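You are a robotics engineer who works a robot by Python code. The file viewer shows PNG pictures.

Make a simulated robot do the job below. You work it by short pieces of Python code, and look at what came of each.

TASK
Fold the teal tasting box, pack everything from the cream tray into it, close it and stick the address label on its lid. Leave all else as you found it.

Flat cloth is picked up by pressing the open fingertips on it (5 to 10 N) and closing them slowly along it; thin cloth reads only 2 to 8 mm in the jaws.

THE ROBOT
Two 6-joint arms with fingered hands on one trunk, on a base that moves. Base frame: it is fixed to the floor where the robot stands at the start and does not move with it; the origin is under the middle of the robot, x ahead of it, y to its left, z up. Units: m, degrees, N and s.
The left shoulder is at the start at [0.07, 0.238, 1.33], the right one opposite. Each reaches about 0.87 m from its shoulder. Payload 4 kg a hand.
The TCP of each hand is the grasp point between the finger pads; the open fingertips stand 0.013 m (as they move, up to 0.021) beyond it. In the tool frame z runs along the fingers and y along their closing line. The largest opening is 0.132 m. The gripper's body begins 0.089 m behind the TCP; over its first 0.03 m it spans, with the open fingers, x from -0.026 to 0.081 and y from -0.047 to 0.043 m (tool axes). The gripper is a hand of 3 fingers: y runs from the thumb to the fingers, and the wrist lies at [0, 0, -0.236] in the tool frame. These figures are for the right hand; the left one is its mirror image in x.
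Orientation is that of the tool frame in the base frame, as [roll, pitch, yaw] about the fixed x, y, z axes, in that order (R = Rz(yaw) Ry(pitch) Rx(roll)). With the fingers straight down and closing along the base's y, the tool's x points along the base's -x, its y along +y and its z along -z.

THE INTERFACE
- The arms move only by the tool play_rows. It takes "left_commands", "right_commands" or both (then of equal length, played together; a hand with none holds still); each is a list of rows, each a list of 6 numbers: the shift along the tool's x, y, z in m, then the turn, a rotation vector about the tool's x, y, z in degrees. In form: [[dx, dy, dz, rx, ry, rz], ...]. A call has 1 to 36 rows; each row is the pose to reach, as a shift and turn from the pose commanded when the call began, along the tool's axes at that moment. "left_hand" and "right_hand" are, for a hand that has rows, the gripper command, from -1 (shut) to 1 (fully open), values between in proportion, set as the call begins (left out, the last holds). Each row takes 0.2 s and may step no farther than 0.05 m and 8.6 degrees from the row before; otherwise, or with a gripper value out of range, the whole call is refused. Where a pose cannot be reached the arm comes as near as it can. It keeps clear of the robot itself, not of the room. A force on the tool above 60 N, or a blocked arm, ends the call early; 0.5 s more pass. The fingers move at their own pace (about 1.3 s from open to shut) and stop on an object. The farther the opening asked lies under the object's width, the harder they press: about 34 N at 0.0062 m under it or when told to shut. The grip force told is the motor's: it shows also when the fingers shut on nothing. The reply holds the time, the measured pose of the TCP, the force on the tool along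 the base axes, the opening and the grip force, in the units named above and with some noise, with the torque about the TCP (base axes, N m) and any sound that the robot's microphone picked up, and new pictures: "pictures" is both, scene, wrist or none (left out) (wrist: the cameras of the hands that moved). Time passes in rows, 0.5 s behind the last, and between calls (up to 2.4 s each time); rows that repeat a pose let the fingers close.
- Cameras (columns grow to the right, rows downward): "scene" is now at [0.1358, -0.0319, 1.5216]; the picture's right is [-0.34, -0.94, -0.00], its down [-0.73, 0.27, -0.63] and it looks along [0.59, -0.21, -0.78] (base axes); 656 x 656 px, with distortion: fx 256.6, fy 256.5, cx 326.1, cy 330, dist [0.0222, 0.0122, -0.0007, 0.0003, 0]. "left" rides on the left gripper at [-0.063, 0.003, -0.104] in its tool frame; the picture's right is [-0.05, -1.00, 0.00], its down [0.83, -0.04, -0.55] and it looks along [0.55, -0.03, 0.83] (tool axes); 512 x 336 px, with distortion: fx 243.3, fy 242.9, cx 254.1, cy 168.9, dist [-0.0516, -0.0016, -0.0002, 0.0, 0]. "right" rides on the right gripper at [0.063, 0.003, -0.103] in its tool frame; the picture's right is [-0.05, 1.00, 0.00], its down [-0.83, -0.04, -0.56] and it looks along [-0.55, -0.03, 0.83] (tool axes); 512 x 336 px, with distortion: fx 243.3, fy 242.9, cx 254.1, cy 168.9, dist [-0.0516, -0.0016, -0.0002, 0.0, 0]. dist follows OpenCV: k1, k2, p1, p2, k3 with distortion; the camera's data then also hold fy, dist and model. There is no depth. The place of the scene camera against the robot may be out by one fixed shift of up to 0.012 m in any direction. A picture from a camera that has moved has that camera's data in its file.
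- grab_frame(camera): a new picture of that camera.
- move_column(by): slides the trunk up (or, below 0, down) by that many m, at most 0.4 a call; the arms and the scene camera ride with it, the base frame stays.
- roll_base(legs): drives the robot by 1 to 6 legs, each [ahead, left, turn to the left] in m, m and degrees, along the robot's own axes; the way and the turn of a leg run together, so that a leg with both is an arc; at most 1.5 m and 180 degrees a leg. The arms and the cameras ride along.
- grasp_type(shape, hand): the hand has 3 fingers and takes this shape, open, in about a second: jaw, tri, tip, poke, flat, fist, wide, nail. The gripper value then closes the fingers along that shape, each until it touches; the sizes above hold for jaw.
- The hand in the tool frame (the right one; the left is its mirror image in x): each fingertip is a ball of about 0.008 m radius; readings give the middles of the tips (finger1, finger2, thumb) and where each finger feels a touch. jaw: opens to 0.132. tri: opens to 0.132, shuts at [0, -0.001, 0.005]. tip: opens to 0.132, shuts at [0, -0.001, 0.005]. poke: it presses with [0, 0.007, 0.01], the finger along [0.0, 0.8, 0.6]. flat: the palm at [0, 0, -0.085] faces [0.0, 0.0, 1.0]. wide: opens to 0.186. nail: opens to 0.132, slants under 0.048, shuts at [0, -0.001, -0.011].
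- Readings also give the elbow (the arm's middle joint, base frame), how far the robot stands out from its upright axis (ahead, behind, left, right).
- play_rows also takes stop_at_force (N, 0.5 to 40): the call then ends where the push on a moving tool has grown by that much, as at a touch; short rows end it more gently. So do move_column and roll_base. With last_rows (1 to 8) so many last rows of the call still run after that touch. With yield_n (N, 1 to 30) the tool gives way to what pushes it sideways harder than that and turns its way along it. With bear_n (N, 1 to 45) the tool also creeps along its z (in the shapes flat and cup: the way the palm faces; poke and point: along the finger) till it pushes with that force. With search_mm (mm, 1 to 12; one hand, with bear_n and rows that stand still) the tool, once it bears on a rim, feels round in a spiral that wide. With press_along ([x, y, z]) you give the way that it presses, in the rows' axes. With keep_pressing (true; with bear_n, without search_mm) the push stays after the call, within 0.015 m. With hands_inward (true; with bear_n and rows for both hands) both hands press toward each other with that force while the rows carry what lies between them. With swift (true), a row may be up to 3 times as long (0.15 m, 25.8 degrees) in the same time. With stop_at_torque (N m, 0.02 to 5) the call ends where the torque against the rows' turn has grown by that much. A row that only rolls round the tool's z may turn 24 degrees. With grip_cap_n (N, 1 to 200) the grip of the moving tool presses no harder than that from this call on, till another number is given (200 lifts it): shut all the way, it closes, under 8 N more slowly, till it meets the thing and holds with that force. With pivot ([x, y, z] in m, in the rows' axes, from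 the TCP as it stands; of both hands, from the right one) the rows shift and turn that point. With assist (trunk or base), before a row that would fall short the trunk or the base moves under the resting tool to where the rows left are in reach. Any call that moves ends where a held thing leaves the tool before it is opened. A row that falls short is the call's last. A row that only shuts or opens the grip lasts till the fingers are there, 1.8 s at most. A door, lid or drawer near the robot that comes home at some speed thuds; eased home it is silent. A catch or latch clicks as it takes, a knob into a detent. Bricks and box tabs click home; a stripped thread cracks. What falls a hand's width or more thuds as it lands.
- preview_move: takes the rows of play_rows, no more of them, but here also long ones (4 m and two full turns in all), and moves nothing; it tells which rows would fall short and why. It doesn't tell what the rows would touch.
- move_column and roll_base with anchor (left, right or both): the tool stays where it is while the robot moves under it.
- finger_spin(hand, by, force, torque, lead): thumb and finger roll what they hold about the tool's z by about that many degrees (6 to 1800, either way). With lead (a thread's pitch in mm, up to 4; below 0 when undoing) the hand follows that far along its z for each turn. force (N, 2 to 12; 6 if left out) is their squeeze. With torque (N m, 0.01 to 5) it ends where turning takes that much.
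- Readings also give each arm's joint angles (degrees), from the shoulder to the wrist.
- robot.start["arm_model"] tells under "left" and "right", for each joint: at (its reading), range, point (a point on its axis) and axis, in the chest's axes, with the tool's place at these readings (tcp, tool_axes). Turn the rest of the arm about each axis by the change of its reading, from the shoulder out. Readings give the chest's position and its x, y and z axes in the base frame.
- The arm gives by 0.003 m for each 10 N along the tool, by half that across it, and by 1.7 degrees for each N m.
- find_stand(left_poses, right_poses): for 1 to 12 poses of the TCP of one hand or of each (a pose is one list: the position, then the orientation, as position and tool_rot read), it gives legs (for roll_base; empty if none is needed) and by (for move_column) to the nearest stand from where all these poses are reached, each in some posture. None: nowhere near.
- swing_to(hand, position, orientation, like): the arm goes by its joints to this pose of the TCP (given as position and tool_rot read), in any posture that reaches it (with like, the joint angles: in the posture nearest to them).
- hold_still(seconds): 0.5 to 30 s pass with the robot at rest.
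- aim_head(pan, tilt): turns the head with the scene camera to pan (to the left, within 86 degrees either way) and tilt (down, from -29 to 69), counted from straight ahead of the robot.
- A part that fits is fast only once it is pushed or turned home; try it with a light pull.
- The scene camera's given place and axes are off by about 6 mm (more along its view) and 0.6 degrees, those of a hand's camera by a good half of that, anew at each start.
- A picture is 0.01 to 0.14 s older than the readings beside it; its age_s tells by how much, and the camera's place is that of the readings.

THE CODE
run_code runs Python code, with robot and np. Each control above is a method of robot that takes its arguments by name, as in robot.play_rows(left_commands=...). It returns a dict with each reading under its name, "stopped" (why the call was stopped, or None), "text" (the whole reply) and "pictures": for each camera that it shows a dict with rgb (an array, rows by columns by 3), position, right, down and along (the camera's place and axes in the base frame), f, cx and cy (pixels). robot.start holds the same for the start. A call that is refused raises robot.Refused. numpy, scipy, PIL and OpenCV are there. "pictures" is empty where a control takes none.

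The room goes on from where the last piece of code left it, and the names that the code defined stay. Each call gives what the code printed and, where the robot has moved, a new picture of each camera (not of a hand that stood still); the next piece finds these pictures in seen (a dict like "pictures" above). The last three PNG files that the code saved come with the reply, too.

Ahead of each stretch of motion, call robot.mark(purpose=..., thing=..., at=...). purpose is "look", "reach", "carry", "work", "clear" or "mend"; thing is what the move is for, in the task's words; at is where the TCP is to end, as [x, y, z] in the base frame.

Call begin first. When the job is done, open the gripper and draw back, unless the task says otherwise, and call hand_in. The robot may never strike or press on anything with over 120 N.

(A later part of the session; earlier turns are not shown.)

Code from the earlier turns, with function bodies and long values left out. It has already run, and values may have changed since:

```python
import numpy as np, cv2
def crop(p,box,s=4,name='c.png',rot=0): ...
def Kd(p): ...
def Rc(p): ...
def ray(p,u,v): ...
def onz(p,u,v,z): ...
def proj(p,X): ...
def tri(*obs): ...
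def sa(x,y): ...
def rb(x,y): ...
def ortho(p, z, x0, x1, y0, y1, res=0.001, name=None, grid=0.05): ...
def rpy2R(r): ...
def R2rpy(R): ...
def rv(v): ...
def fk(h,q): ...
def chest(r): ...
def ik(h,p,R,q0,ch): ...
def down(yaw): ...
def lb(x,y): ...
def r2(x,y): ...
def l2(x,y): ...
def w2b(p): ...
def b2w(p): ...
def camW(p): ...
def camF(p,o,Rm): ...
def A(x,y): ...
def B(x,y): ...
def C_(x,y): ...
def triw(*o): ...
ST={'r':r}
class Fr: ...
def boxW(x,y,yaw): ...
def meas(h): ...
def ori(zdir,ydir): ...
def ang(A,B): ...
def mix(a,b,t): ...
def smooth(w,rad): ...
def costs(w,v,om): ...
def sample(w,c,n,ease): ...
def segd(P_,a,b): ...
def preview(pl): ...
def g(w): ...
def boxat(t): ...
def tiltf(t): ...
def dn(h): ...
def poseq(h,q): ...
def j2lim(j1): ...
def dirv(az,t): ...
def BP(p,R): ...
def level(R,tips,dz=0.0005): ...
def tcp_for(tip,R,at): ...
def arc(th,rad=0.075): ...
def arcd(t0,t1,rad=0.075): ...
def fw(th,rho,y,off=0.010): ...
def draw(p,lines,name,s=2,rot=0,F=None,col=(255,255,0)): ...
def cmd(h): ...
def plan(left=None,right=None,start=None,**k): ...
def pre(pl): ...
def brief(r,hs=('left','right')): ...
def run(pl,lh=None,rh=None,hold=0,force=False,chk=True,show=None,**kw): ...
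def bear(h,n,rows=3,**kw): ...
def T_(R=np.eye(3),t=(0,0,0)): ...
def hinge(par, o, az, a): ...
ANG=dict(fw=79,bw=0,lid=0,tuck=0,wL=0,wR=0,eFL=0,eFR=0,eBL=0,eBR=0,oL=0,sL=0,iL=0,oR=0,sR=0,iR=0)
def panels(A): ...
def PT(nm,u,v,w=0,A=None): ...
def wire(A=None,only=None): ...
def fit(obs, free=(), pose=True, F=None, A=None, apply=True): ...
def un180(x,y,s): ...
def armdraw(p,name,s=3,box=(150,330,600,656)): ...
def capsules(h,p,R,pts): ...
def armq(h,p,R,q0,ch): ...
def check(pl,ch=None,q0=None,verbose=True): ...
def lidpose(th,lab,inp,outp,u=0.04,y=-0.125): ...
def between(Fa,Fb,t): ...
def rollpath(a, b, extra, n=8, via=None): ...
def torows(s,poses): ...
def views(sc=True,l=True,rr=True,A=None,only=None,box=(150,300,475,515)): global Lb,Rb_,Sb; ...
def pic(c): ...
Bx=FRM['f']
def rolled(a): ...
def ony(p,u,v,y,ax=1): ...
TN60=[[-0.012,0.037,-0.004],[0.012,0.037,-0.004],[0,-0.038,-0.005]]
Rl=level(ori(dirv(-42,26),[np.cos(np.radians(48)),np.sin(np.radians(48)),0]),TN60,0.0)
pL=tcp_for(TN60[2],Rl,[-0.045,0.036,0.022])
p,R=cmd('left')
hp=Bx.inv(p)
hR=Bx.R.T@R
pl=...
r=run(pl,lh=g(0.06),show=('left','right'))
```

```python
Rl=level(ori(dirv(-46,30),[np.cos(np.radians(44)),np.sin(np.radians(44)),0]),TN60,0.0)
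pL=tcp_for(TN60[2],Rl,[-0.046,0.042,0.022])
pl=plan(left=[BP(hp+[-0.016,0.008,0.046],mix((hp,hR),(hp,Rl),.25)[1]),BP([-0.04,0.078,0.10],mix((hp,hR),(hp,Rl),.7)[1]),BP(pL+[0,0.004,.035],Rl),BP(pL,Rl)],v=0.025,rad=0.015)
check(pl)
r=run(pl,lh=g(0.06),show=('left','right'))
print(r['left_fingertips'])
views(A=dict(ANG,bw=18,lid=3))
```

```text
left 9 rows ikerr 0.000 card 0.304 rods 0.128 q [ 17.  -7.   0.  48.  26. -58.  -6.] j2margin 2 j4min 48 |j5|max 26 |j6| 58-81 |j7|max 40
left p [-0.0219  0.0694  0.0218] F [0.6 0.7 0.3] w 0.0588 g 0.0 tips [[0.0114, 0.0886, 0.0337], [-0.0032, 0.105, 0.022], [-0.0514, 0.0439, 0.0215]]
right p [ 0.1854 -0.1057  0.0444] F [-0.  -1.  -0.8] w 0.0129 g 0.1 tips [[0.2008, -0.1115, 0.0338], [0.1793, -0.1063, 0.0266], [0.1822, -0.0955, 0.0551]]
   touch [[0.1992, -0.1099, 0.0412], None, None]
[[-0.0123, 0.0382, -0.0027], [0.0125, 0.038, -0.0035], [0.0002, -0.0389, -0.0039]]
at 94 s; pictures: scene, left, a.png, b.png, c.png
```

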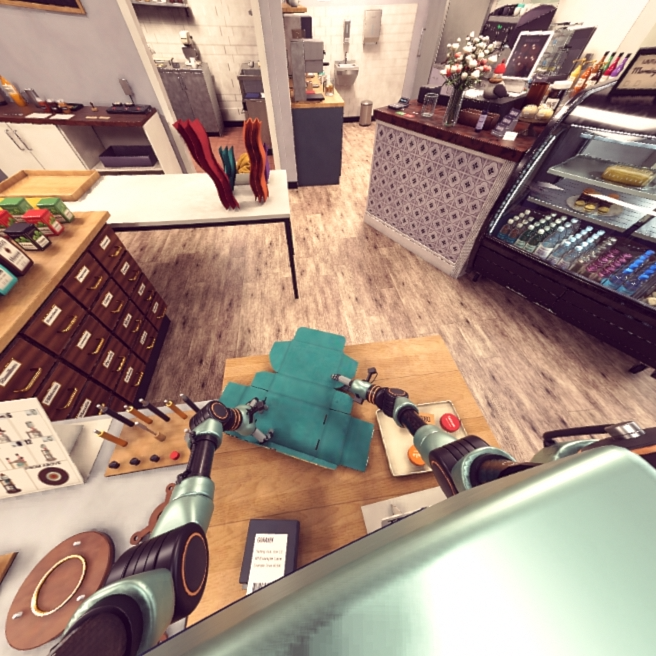

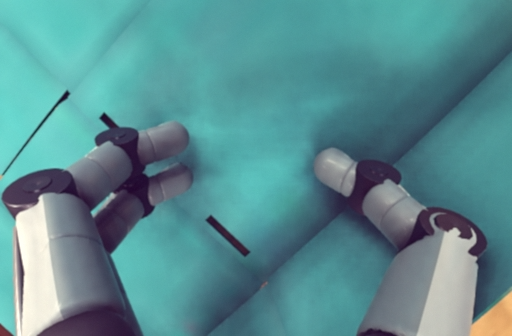

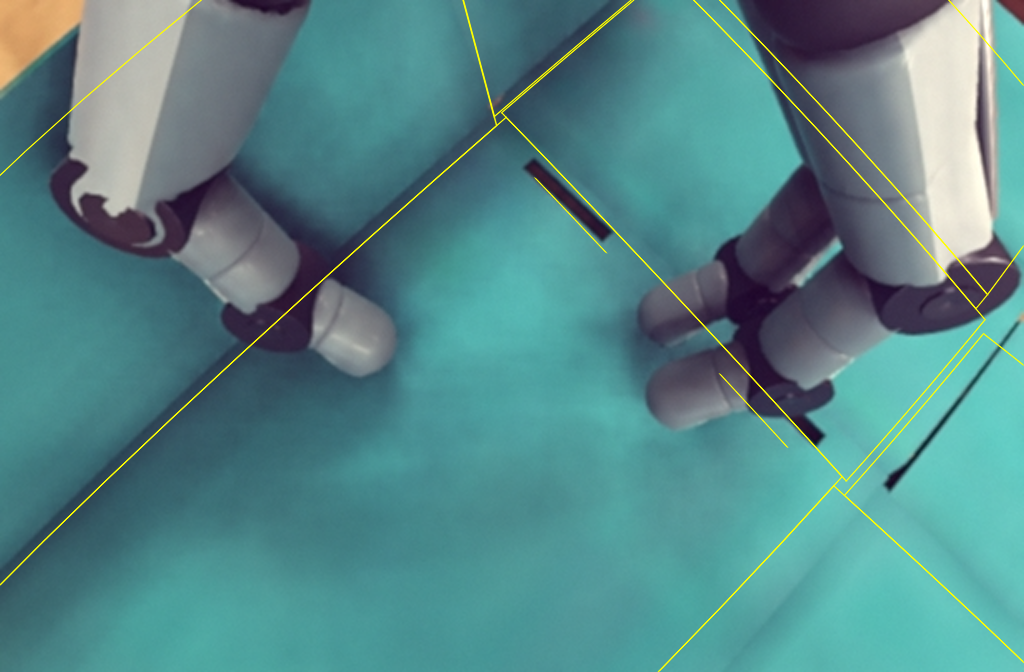

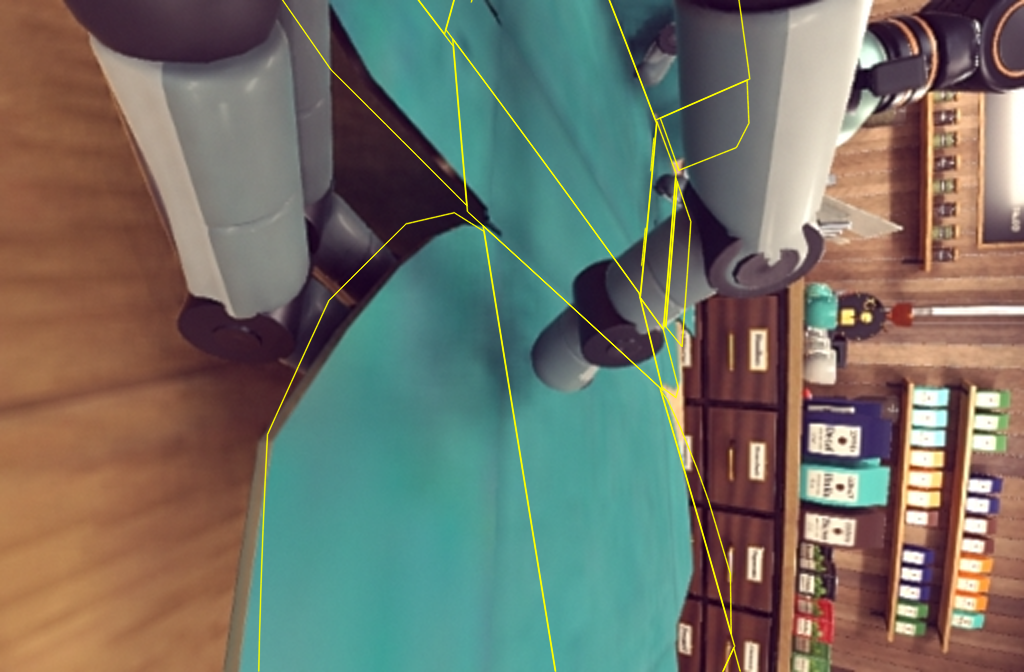

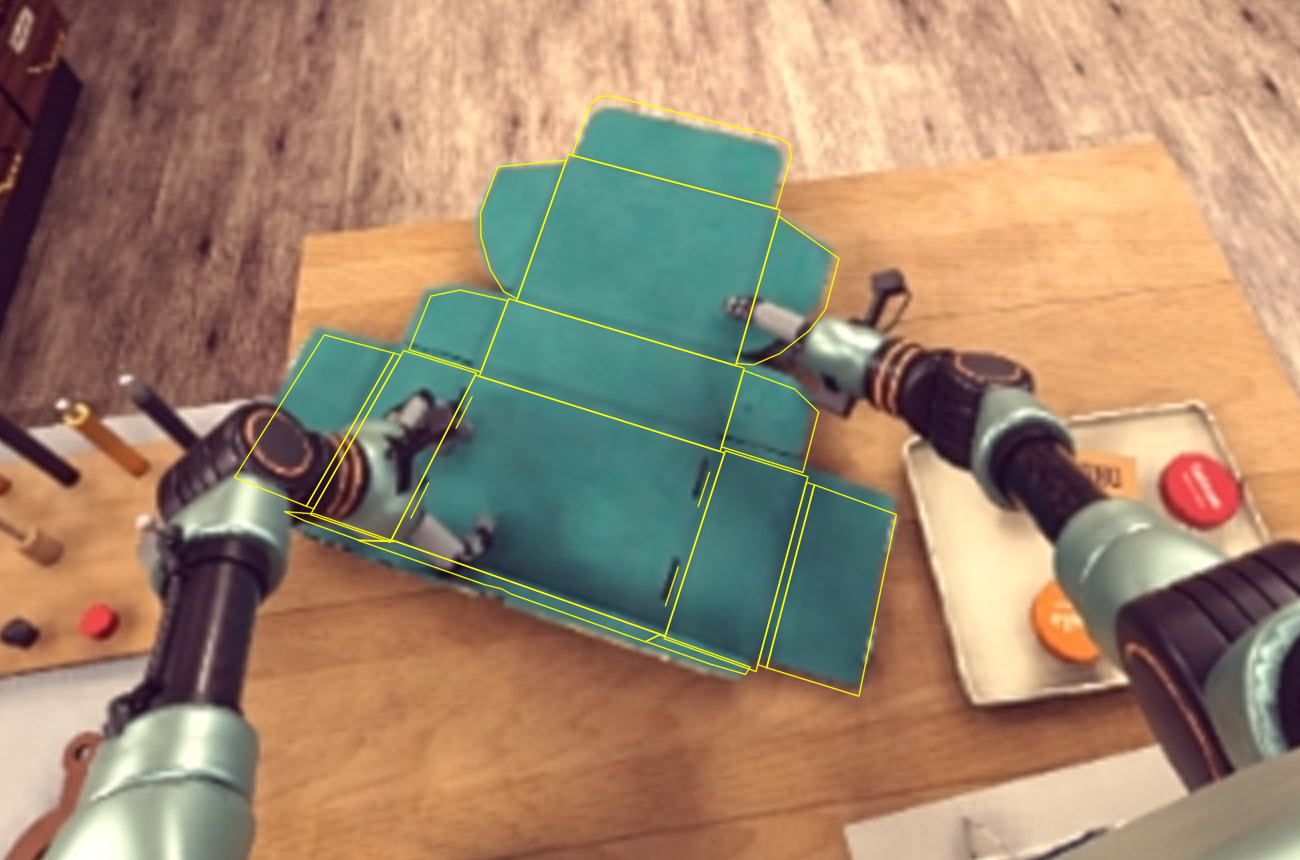

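```python
robot.mark(purpose="work",thing="teal tasting box, back wall",at=Bx.p([0.07,-0.105,0.12]).tolist())
r=run(plan(left=[BP(pL+[0,0,-.008],Rl)],v=0.005))
r=bear('left',28)
def LP(s,u=0.042,y=-0.105):
    p,R=lidpose(*s,u=u,y=y);return BP(p-R[:,1]*0.004,R)
SW1=((25,32,-5,26),(42,53,4,18),(60,73,15,6),(76,88,25,-5),(90,100,32,-14))
pl=plan(right=[LP(s) for s in SW1],v=0.025,om=8,rad=0.02);check(pl)
r=run(pl,hold=2,force=True,show=('left','right'))
views(A=dict(ANG,bw=90,lid=10))
```

```text
left p [-0.0199  0.0697  0.0172] F [-4.   0.3 10.8] w 0.0595 g 0.0 tips [[0.0134, 0.0889, 0.0291], [-0.001, 0.1039, 0.0165], [-0.0494, 0.0442, 0.017]]
   touch [None, [-0.0016, 0.1026, 0.0068], [-0.0484, 0.0436, 0.0062]]
left p [-0.0166  0.0697  0.0142] Fmean [-6.65 -0.3  22.04] w 0.0595 g 0.1 tips [[0.0168, 0.0888, 0.0258], [0.0024, 0.1038, 0.0132], [-0.0465, 0.0443, 0.015]]
   touch [None, [0.0032, 0.1031, 0.0035], [-0.0452, 0.0445, 0.0044]]
   left_still pressing with : 28
right 13 rows ikerr 0.000 card 0.039 rods 0.383 q [ -5.  10.   0.  78.  71. -60.  -3.] j2margin 18 j4min 39 |j5|max 119 |j6| 39-60 |j7|max 27
left p [-0.0182  0.0687  0.0145] Fmean [-7.72 -1.12 27.19] w 0.0596 g 0.1 tips [[0.0153, 0.0879, 0.026], [0.0017, 0.1046, 0.0139], [-0.0483, 0.044, 0.0161]]
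   touch [None, [0.0015, 0.1033, 0.0039], [-0.0462, 0.0441, 0.0049]]
right p [ 0.0659 -0.1074  0.122 ] Fmean [ 1.72 -0.28 -0.13] w 0.0119 g 0.0 tips [[0.0773, -0.0938, 0.1299], [0.0802, -0.1068, 0.109], [0.0512, -0.1083, 0.1186]]
   touch [[0.0702, -0.0934, 0.1285], [0.0726, -0.1058, 0.109], None]
   left_still pressing with : 28
at 100 s; pictures: scene, right, left, a.png, b.png, c.png
```

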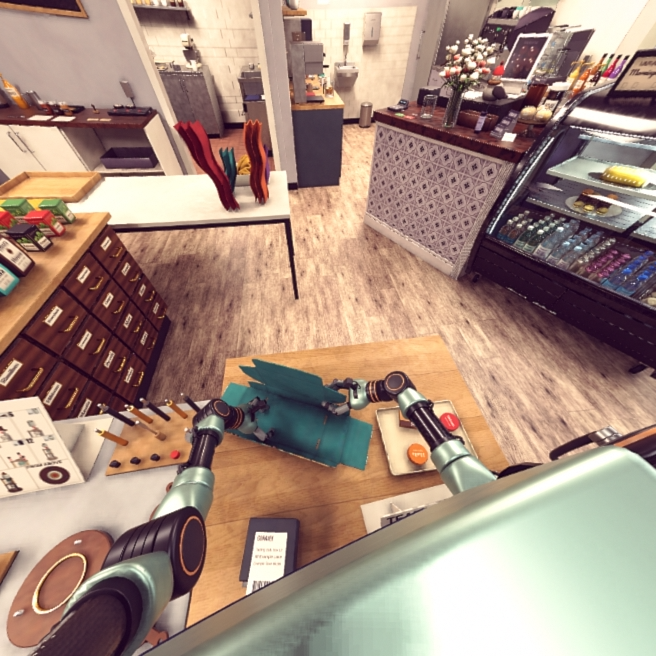

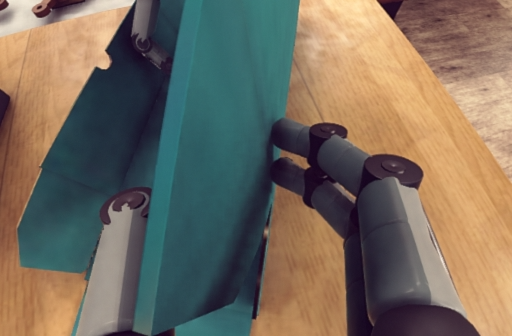

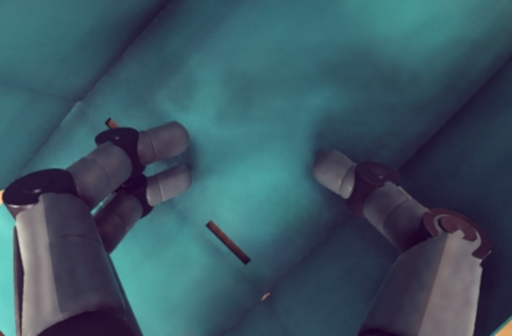

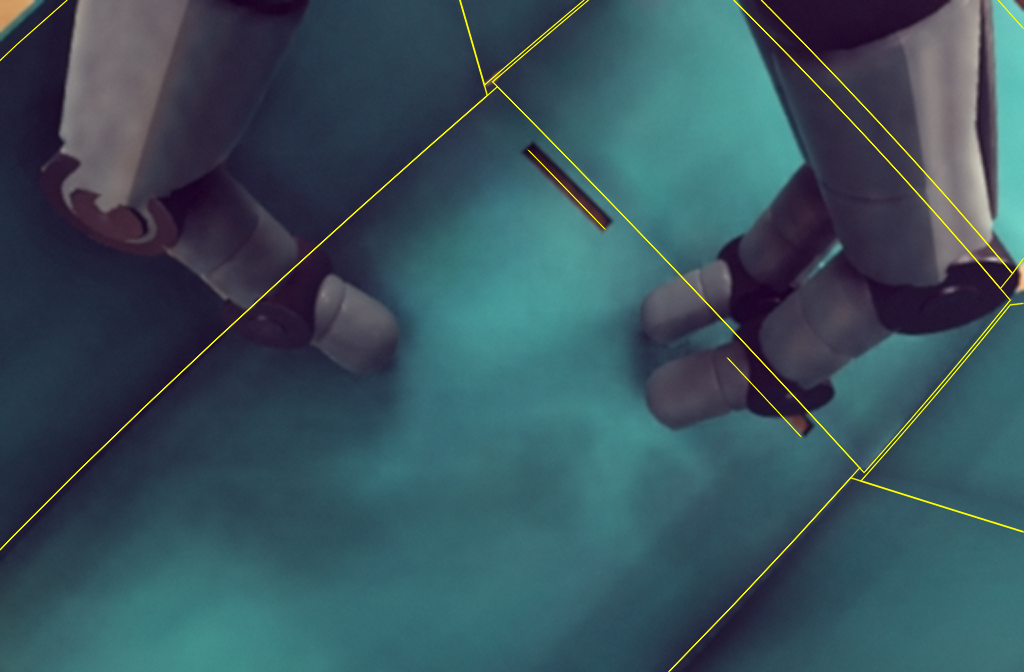

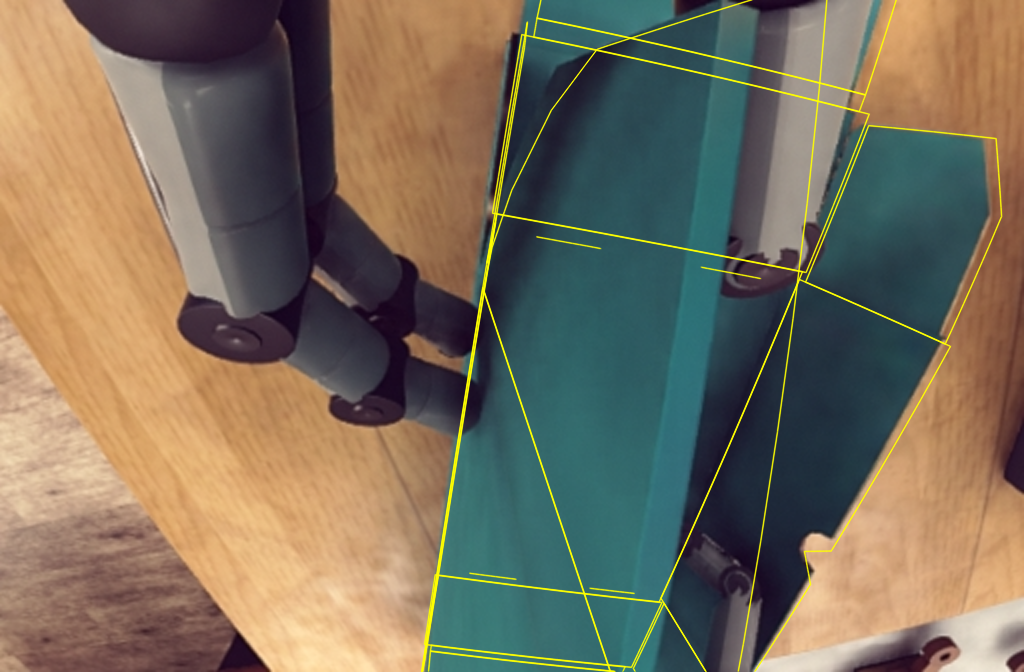

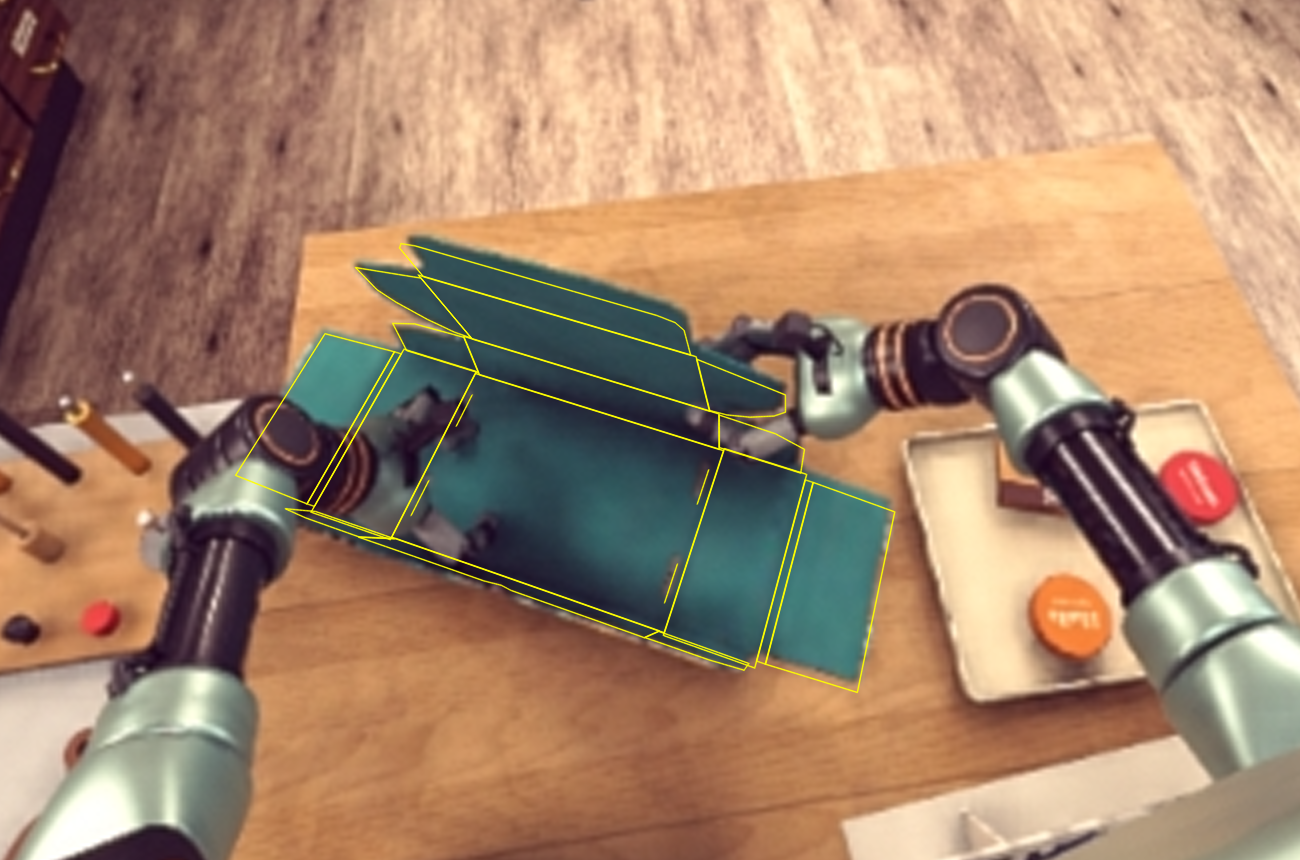

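```python
SW2=((104,108,36,-22),(118,114,40,-30),(131,118,42,-35))
pl=plan(right=[LP(s,u=0.038) for s in SW2],v=0.016,om=7,rad=0.02);check(pl)
robot.mark(purpose="work",thing="teal tasting box, back wall",at=pl['right'][-1][0].tolist())
r=run(pl,hold=3,force=True,show=('left','right'))
views(A=dict(ANG,bw=128,lid=-6))
```

```text
right 5 rows ikerr 0.000 card 0.038 rods 0.371 q [ -6.   3.   0.  85.  44. -73.   1.] j2margin 12 j4min 80 |j5|max 67 |j6| 62-73 |j7|max 2
left p [-0.0182  0.0671  0.0153] Fmean [-10.64  -0.62  28.76] w 0.0595 g 0.0 tips [[0.0151, 0.0863, 0.027], [0.0019, 0.103, 0.0142], [-0.0467, 0.0432, 0.0164]]
   touch [None, [0.0024, 0.1015, 0.0045], [-0.0451, 0.0426, 0.0044]]
right p [ 0.0181 -0.1093  0.1002] Fmean [ 7.82 -3.32  4.49] w 0.0125 g 0.0 tips [[0.0267, -0.0914, 0.1043], [0.0358, -0.1062, 0.0882], [0.0043, -0.1141, 0.0961]]
   touch [[0.0219, -0.0897, 0.1009], [0.0308, -0.1083, 0.0863], [0.0139, -0.1671, 0.1639]]
   left_still pressing with : 28
at 102 s; pictures: scene, right, a.png, b.png, c.png
```

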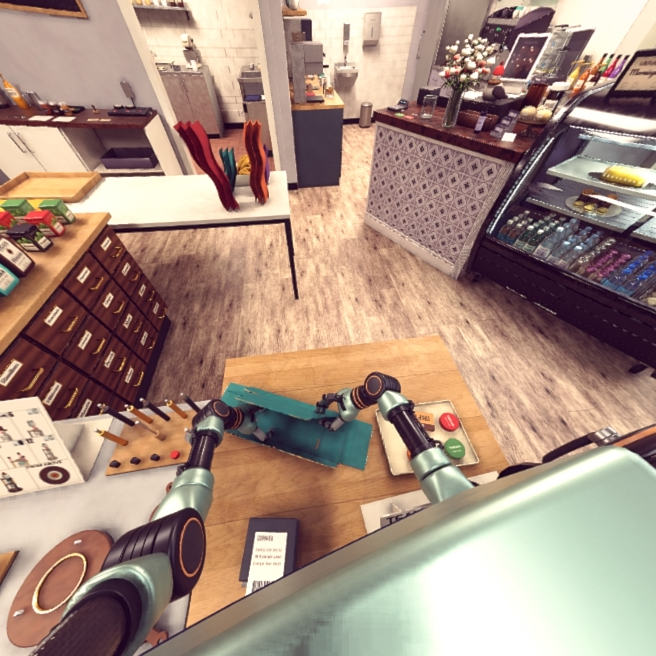

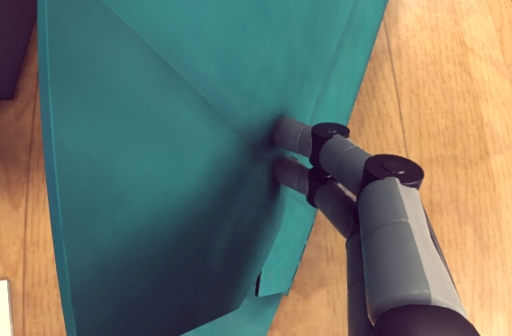

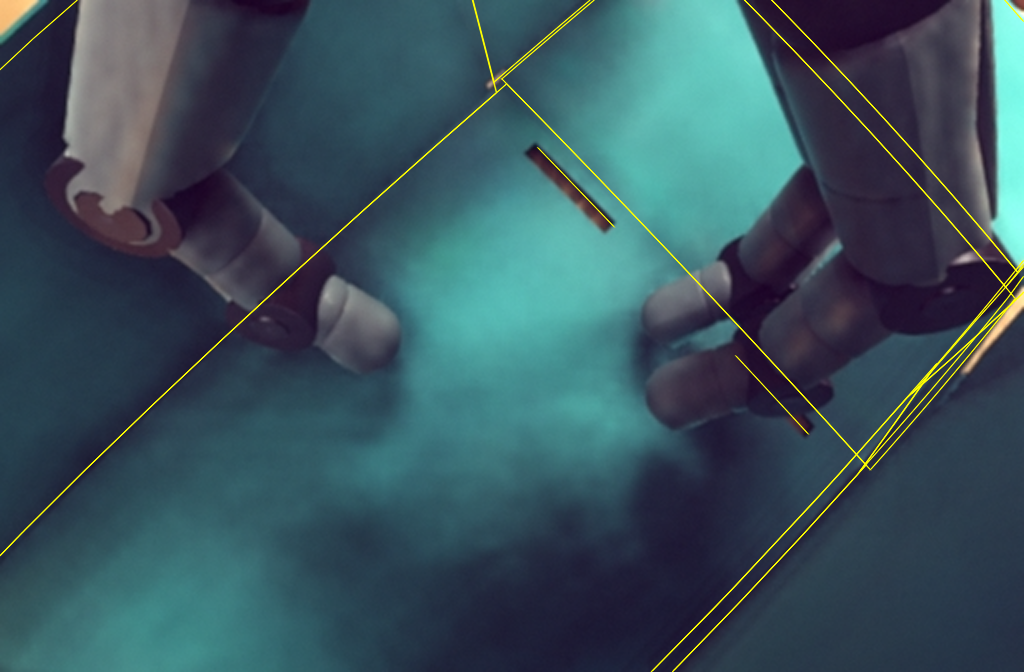

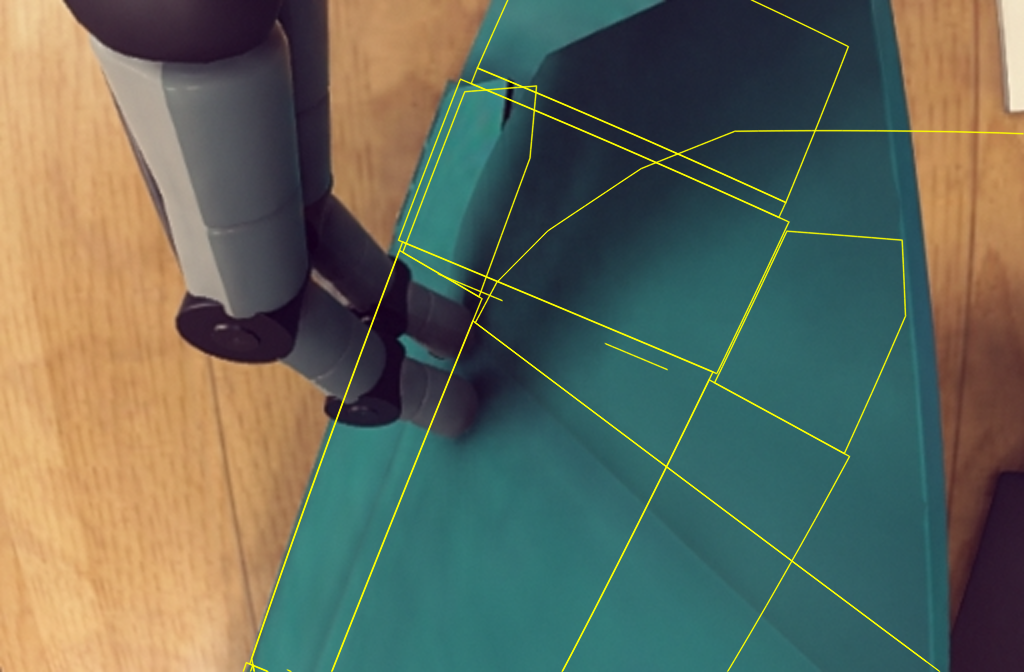

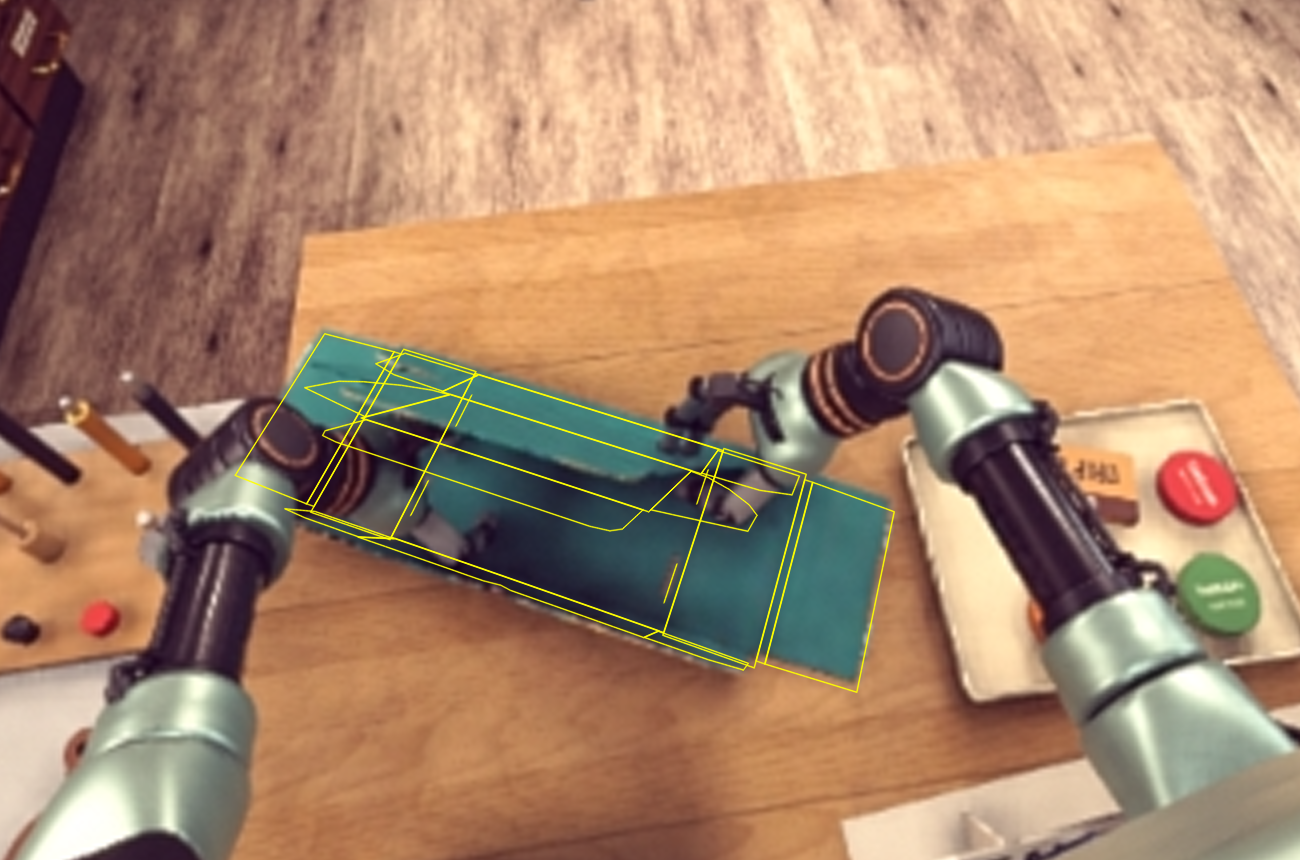

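```python
p,R=cmd('left');hp=Bx.inv(p);hR=Bx.R.T@R
ax=np.array([0.002,0.1015,0])-np.array([-0.045,0.0426,0]);ax/=np.linalg.norm(ax);o=np.array([-0.02,0.072,0.008])
Q=rv(-ax*12);print(Q@hR[:,2])
pl=plan(left=[BP(o+Q@(hp-o),Q@hR)],right=[LP((136,126,42,-36),u=0.036)],v=0.005,om=3,ease=False);check(pl)
r=run(pl,hold=3,force=True)
views(A=dict(ANG,bw=130,lid=-4))
```

```text
[ 0.5354 -0.4097 -0.7386]
left 4 rows ikerr 0.000 card 0.334 rods 0.110 q [ 26.  -3.   0.  23.  53. -50. -30.] j2margin 4 j4min 23 |j5|max 53 |j6| 50-52 |j7|max 30
right 4 rows ikerr 0.000 card 0.032 rods 0.369 q [ -9.  -0.   0.  89.  38. -68.  -3.] j2margin 9 j4min 86 |j5|max 43 |j6| 68-71 |j7|max 3
left p [-0.0186  0.07    0.0164] Fmean [-13.58   1.1   31.27] w 0.0595 g 0.1 tips [[0.0126, 0.0909, 0.0307], [0.0012, 0.1043, 0.0142], [-0.0482, 0.0449, 0.0156]]
   touch [None, [0.003, 0.1024, 0.0057], [-0.0435, 0.0449, 0.0038]]
right p [ 0.0088 -0.1074  0.0937] Fmean [ 7.8  -3.4   3.83] w 0.0118 g 0.1 tips [[0.0152, -0.0904, 0.0996], [0.0245, -0.107, 0.0848], [-0.0042, -0.1124, 0.0879]]
   touch [[0.0098, -0.087, 0.0955], [0.0195, -0.1078, 0.0812], [-0.0008, -0.165, 0.1561]]
at 104 s; pictures: scene, right, left, a.png, b.png, c.png
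```

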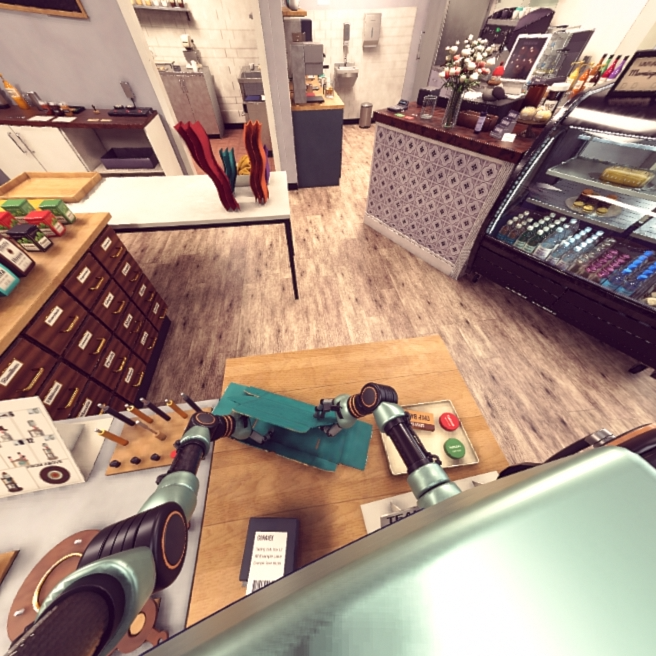

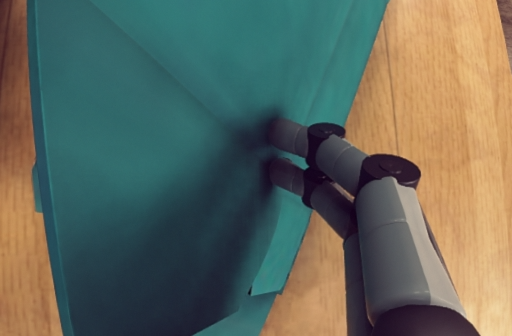

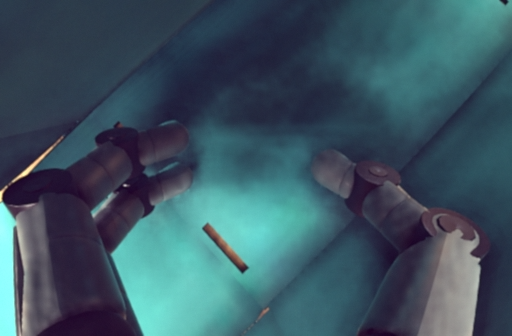

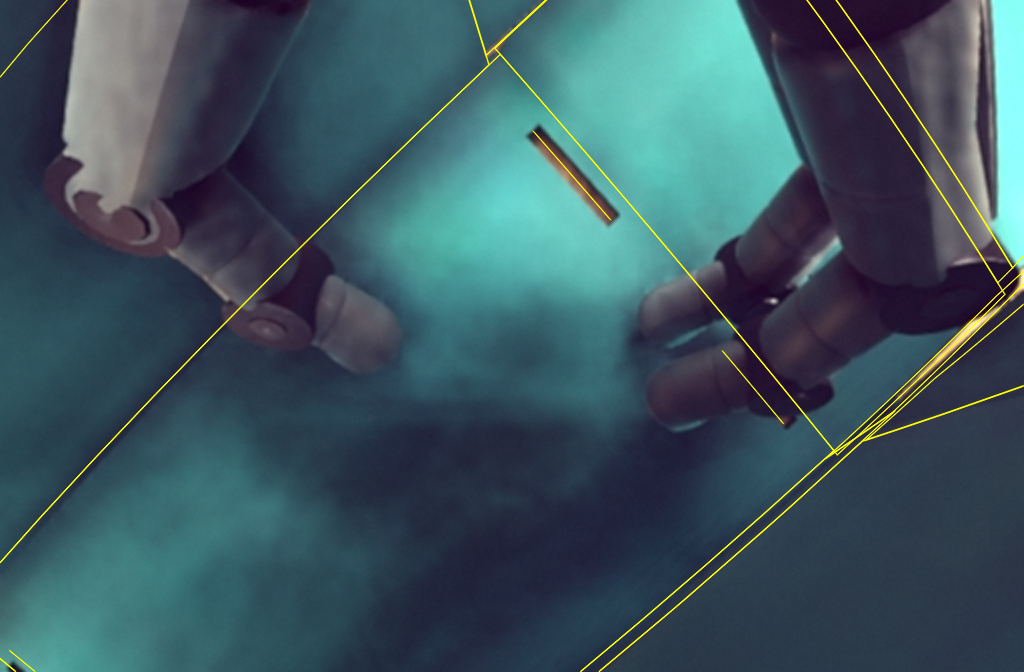

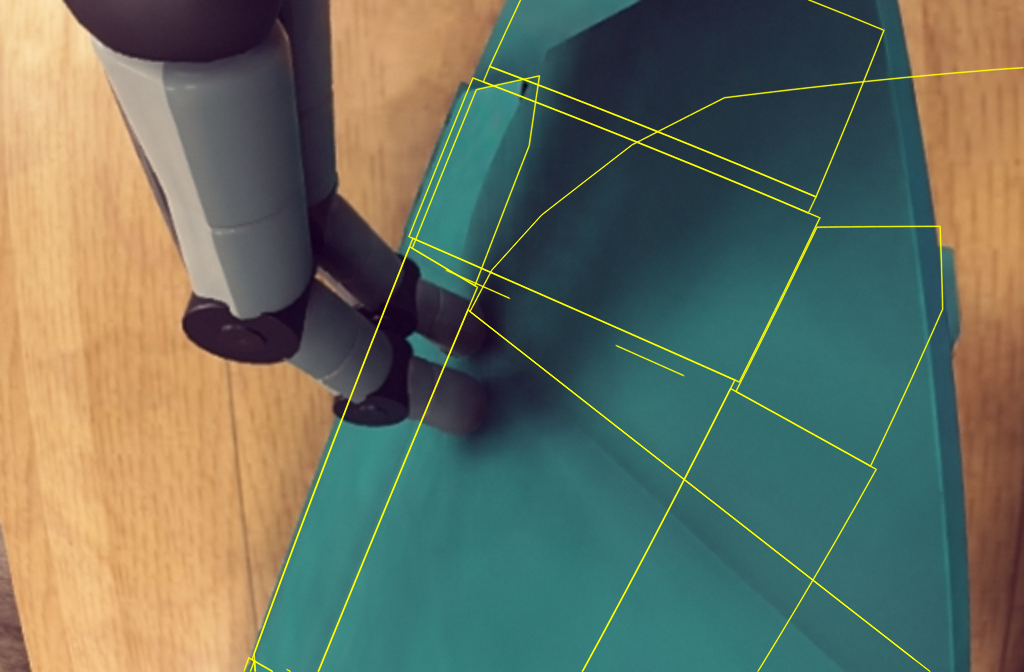

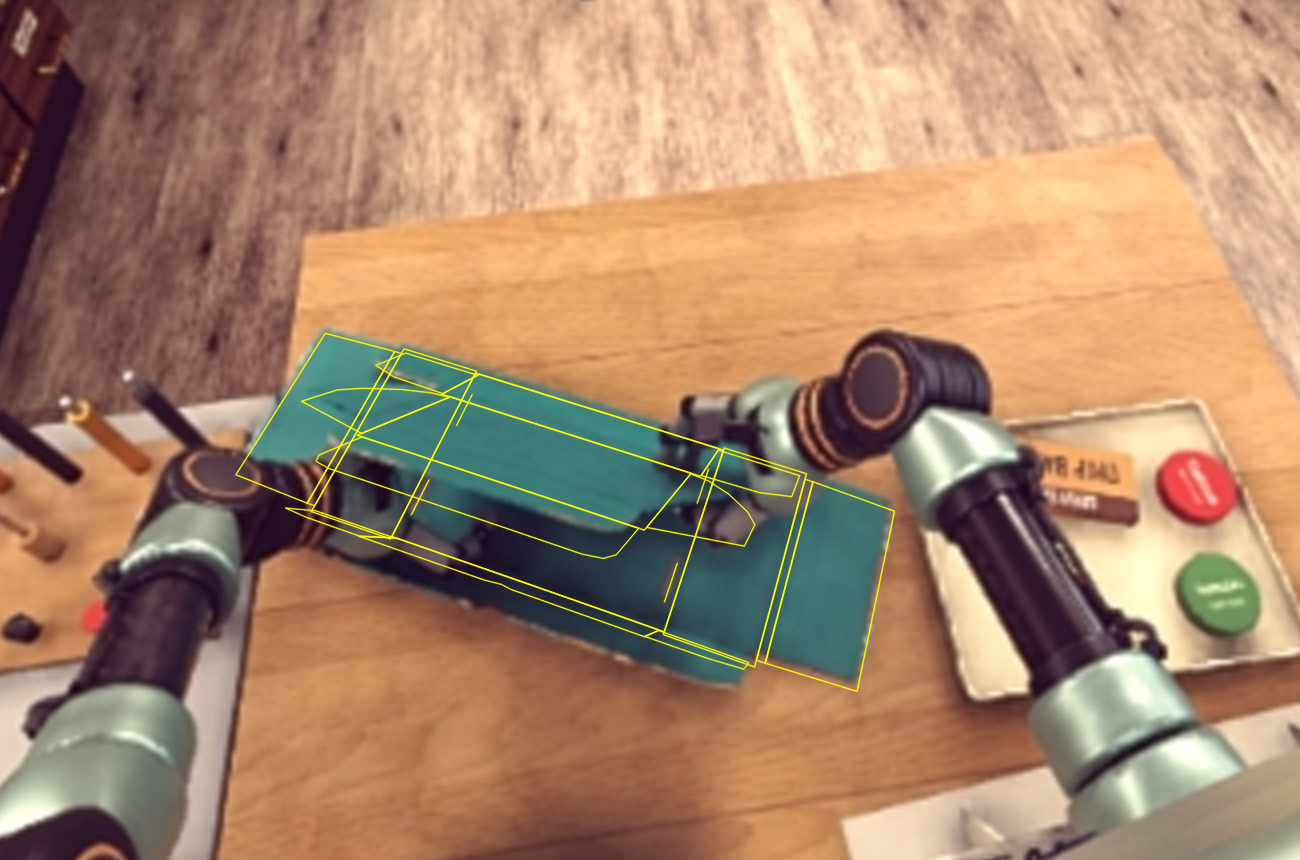

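```python
r=run(plan(right=[LP((143,131,42,-36),u=0.034)],v=0.005,om=3,ease=False),hold=1,force=True)
SW3=((118,114,40,-28),(95,98,32,-14),(76,78,24,-2),(60,56,18,6))
pl=plan(right=[LP(s,u=0.04) for s in SW3],v=0.025,om=8,rad=0.02);n=len(pl['right'])
pl['left']=plan(left=[BP(hp,hR)],n=n)['left'];check(pl)
r=run(pl,rh=g(0.03),hold=1,force=True)
views(A=dict(ANG,bw=64,lid=-2))
```

```text
right p [ 0.0019 -0.1099  0.0866] F [11.2 -7.4 11.5] w 0.0124 g 0.1 tips [[0.0098, -0.091, 0.0935], [0.0193, -0.1086, 0.0792], [-0.0112, -0.1128, 0.0796]]
   touch [[0.0056, -0.0884, 0.0892], [0.0146, -0.109, 0.0765], [-0.0124, -0.1695, 0.1476]]
right 10 rows ikerr 0.000 card 0.029 rods 0.370 q [  9.  13.   0.  45. 101. -62.   5.] j2margin 9 j4min 45 |j5|max 101 |j6| 60-67 |j7|max 5
left 10 rows ikerr 0.000 card 0.328 rods 0.110 q [ 22.  -7.   0.  36.  29. -53. -10.] j2margin 3 j4min 23 |j5|max 52 |j6| 50-53 |j7|max 29
right p [ 0.1302 -0.1048  0.1046] F [ 0.  -0.4  0.2] w 0.0308 g 0.1 tips [[0.1555, -0.0985, 0.1002], [0.1427, -0.1057, 0.0817], [0.1102, -0.0992, 0.1168]]
left p [-0.0168  0.0676  0.0142] F [-5.9 -2.3 25.3] w 0.0595 g 0.1 tips [[0.0166, 0.0869, 0.0258], [0.0015, 0.102, 0.0135], [-0.0452, 0.0426, 0.0153]]
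   touch [None, [0.0027, 0.1011, 0.0048], [-0.0435, 0.0433, 0.0032]]
at 108 s; pictures: scene, right, left, a.png, b.png, c.png
```

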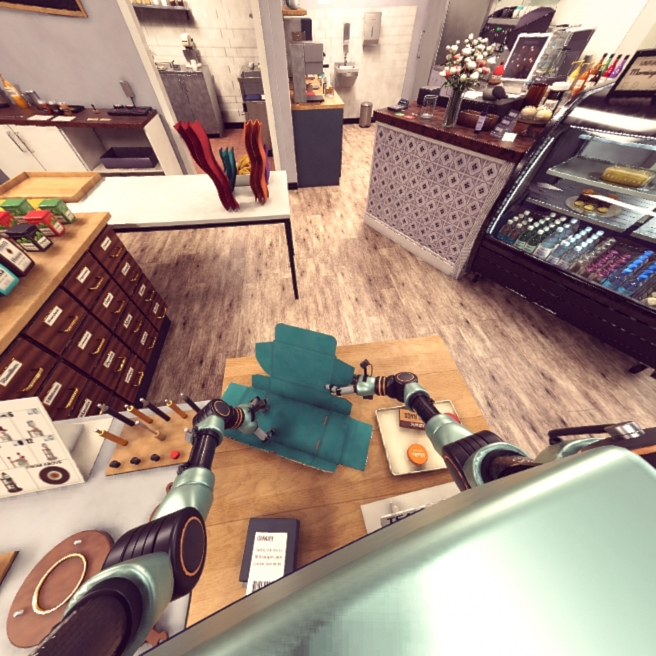

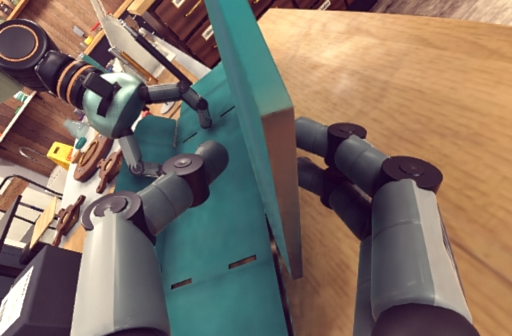

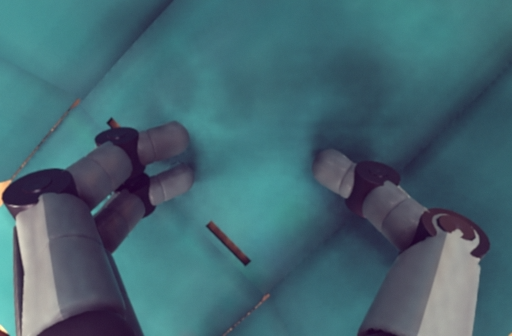

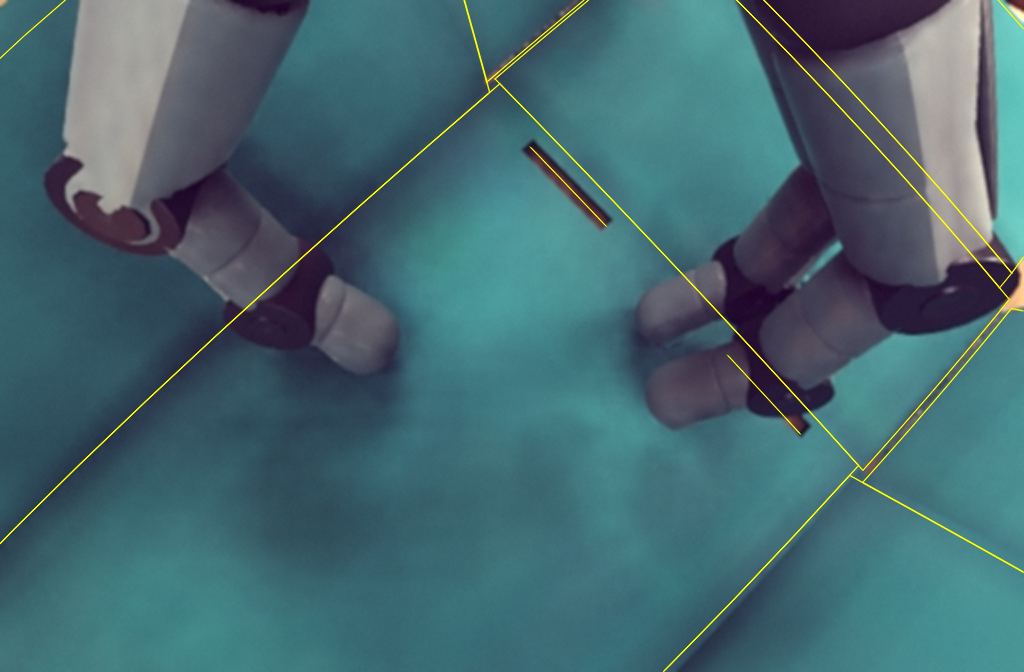

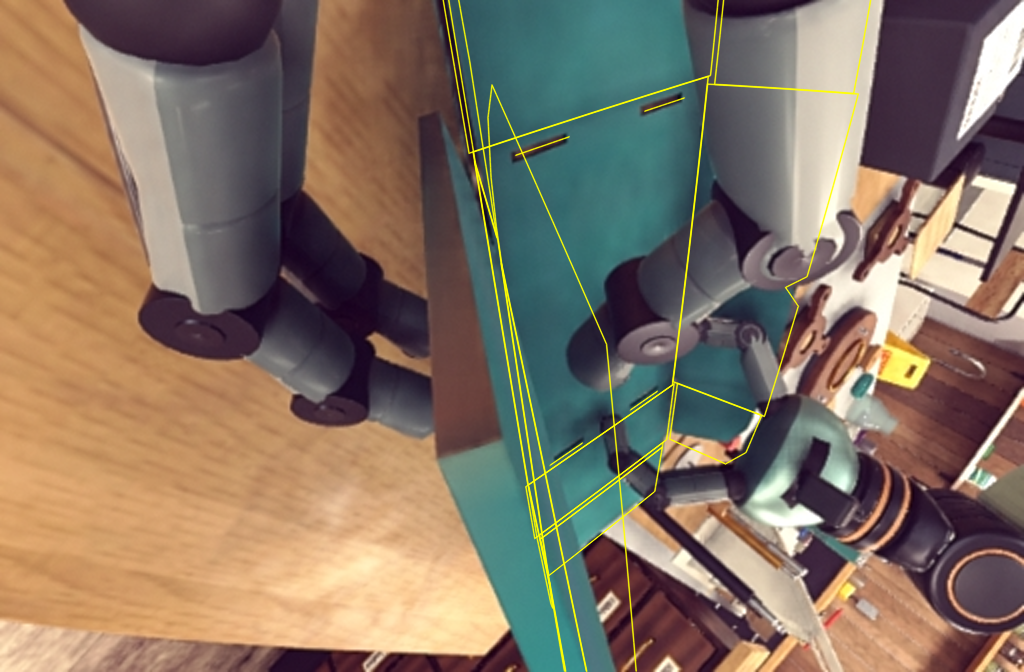

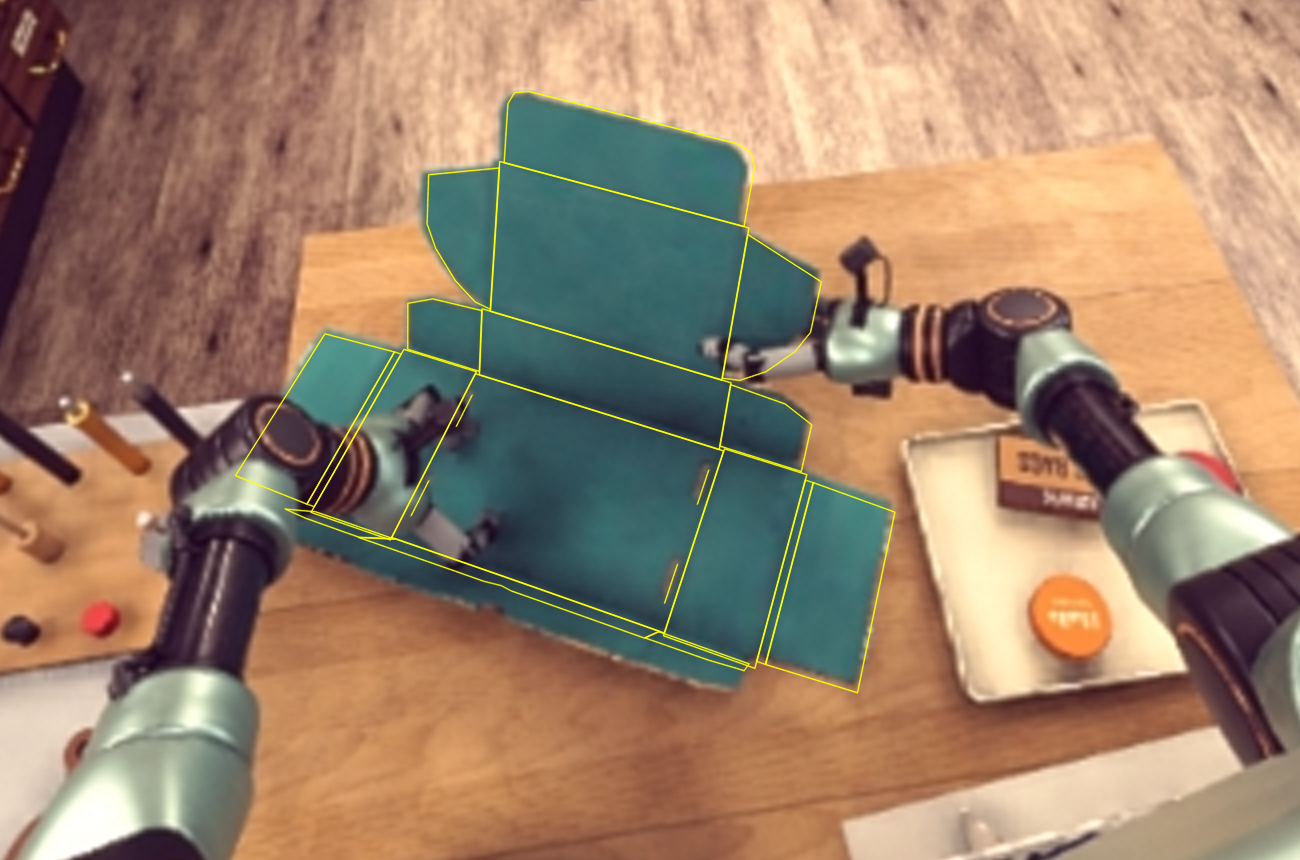

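```python
ANG.update(bw=64,lid=-2,fw=52)
Re_=ori(dirv(88,61),[1,0,0]);TJ60=np.array([0,-0.039,0.005])
hx=0.076+0.042*np.cos(np.radians(64));hz=0.043
def et(dx,v,z=hz): return BP(tcp_for(TJ60,Re_,[hx+dx,-0.115-v,z]),Re_)
p,R=cmd('right');hp_=Bx.inv(p);hR_=Bx.R.T@R
w=[BP(hp_+[0.004,-0.095,0.012],mix((hp_,hR_),(hp_,Re_),.3)[1]),et(0.036,0.1,0.062),et(0.034,0.05,0.04)]
pl=plan(right=w,v=0.03,om=8,rad=0.02);check(pl)
robot.mark(purpose="work",thing="teal tasting box, back right ear",at=et(-0.03,-0.018)[0].tolist())
r=run(pl,rh=g(0.06))
pl=plan(right=[et(-0.015,0.052,0.042),et(-0.045,0.03,0.048),et(-0.053,0.003,0.052),et(-0.05,-0.017,0.052)],v=0.02,rad=0.015);check(pl)
r=run(pl,hold=1,force=True)
views(A=dict(ANG,eBR=120))
```

```text
right 9 rows ikerr 0.000 card 0.048 rods 0.419 q [ 11.  17.   0.  35. 101. -56. -33.] j2margin 24 j4min 35 |j5|max 106 |j6| 56-62 |j7|max 33
right p [ 0.1678 -0.1714  0.0423] F [-0.5 -0.1  0.1] w 0.0597 g 0.0 tips [[0.2054, -0.1624, 0.0504], [0.2061, -0.1734, 0.0296], [0.1298, -0.1669, 0.0398]]
right 8 rows ikerr 0.000 card 0.015 rods 0.386 q [ -2.   7.   0.  59.  87. -47. -19.] j2margin 17 j4min 40 |j5|max 100 |j6| 47-55 |j7|max 31
right p [ 0.0819 -0.1045  0.0532] F [ 0.1 -1.7 -0.8] w 0.0616 g 0.0 tips [[0.1195, -0.0954, 0.0612], [0.1201, -0.1065, 0.0405], [0.0411, -0.0991, 0.0506]]
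   touch [[0.122, -0.1487, 0.1001], None, [0.0371, -0.0889, 0.0509]]
at 113 s; pictures: scene, right, a.png, b.png, c.png
```

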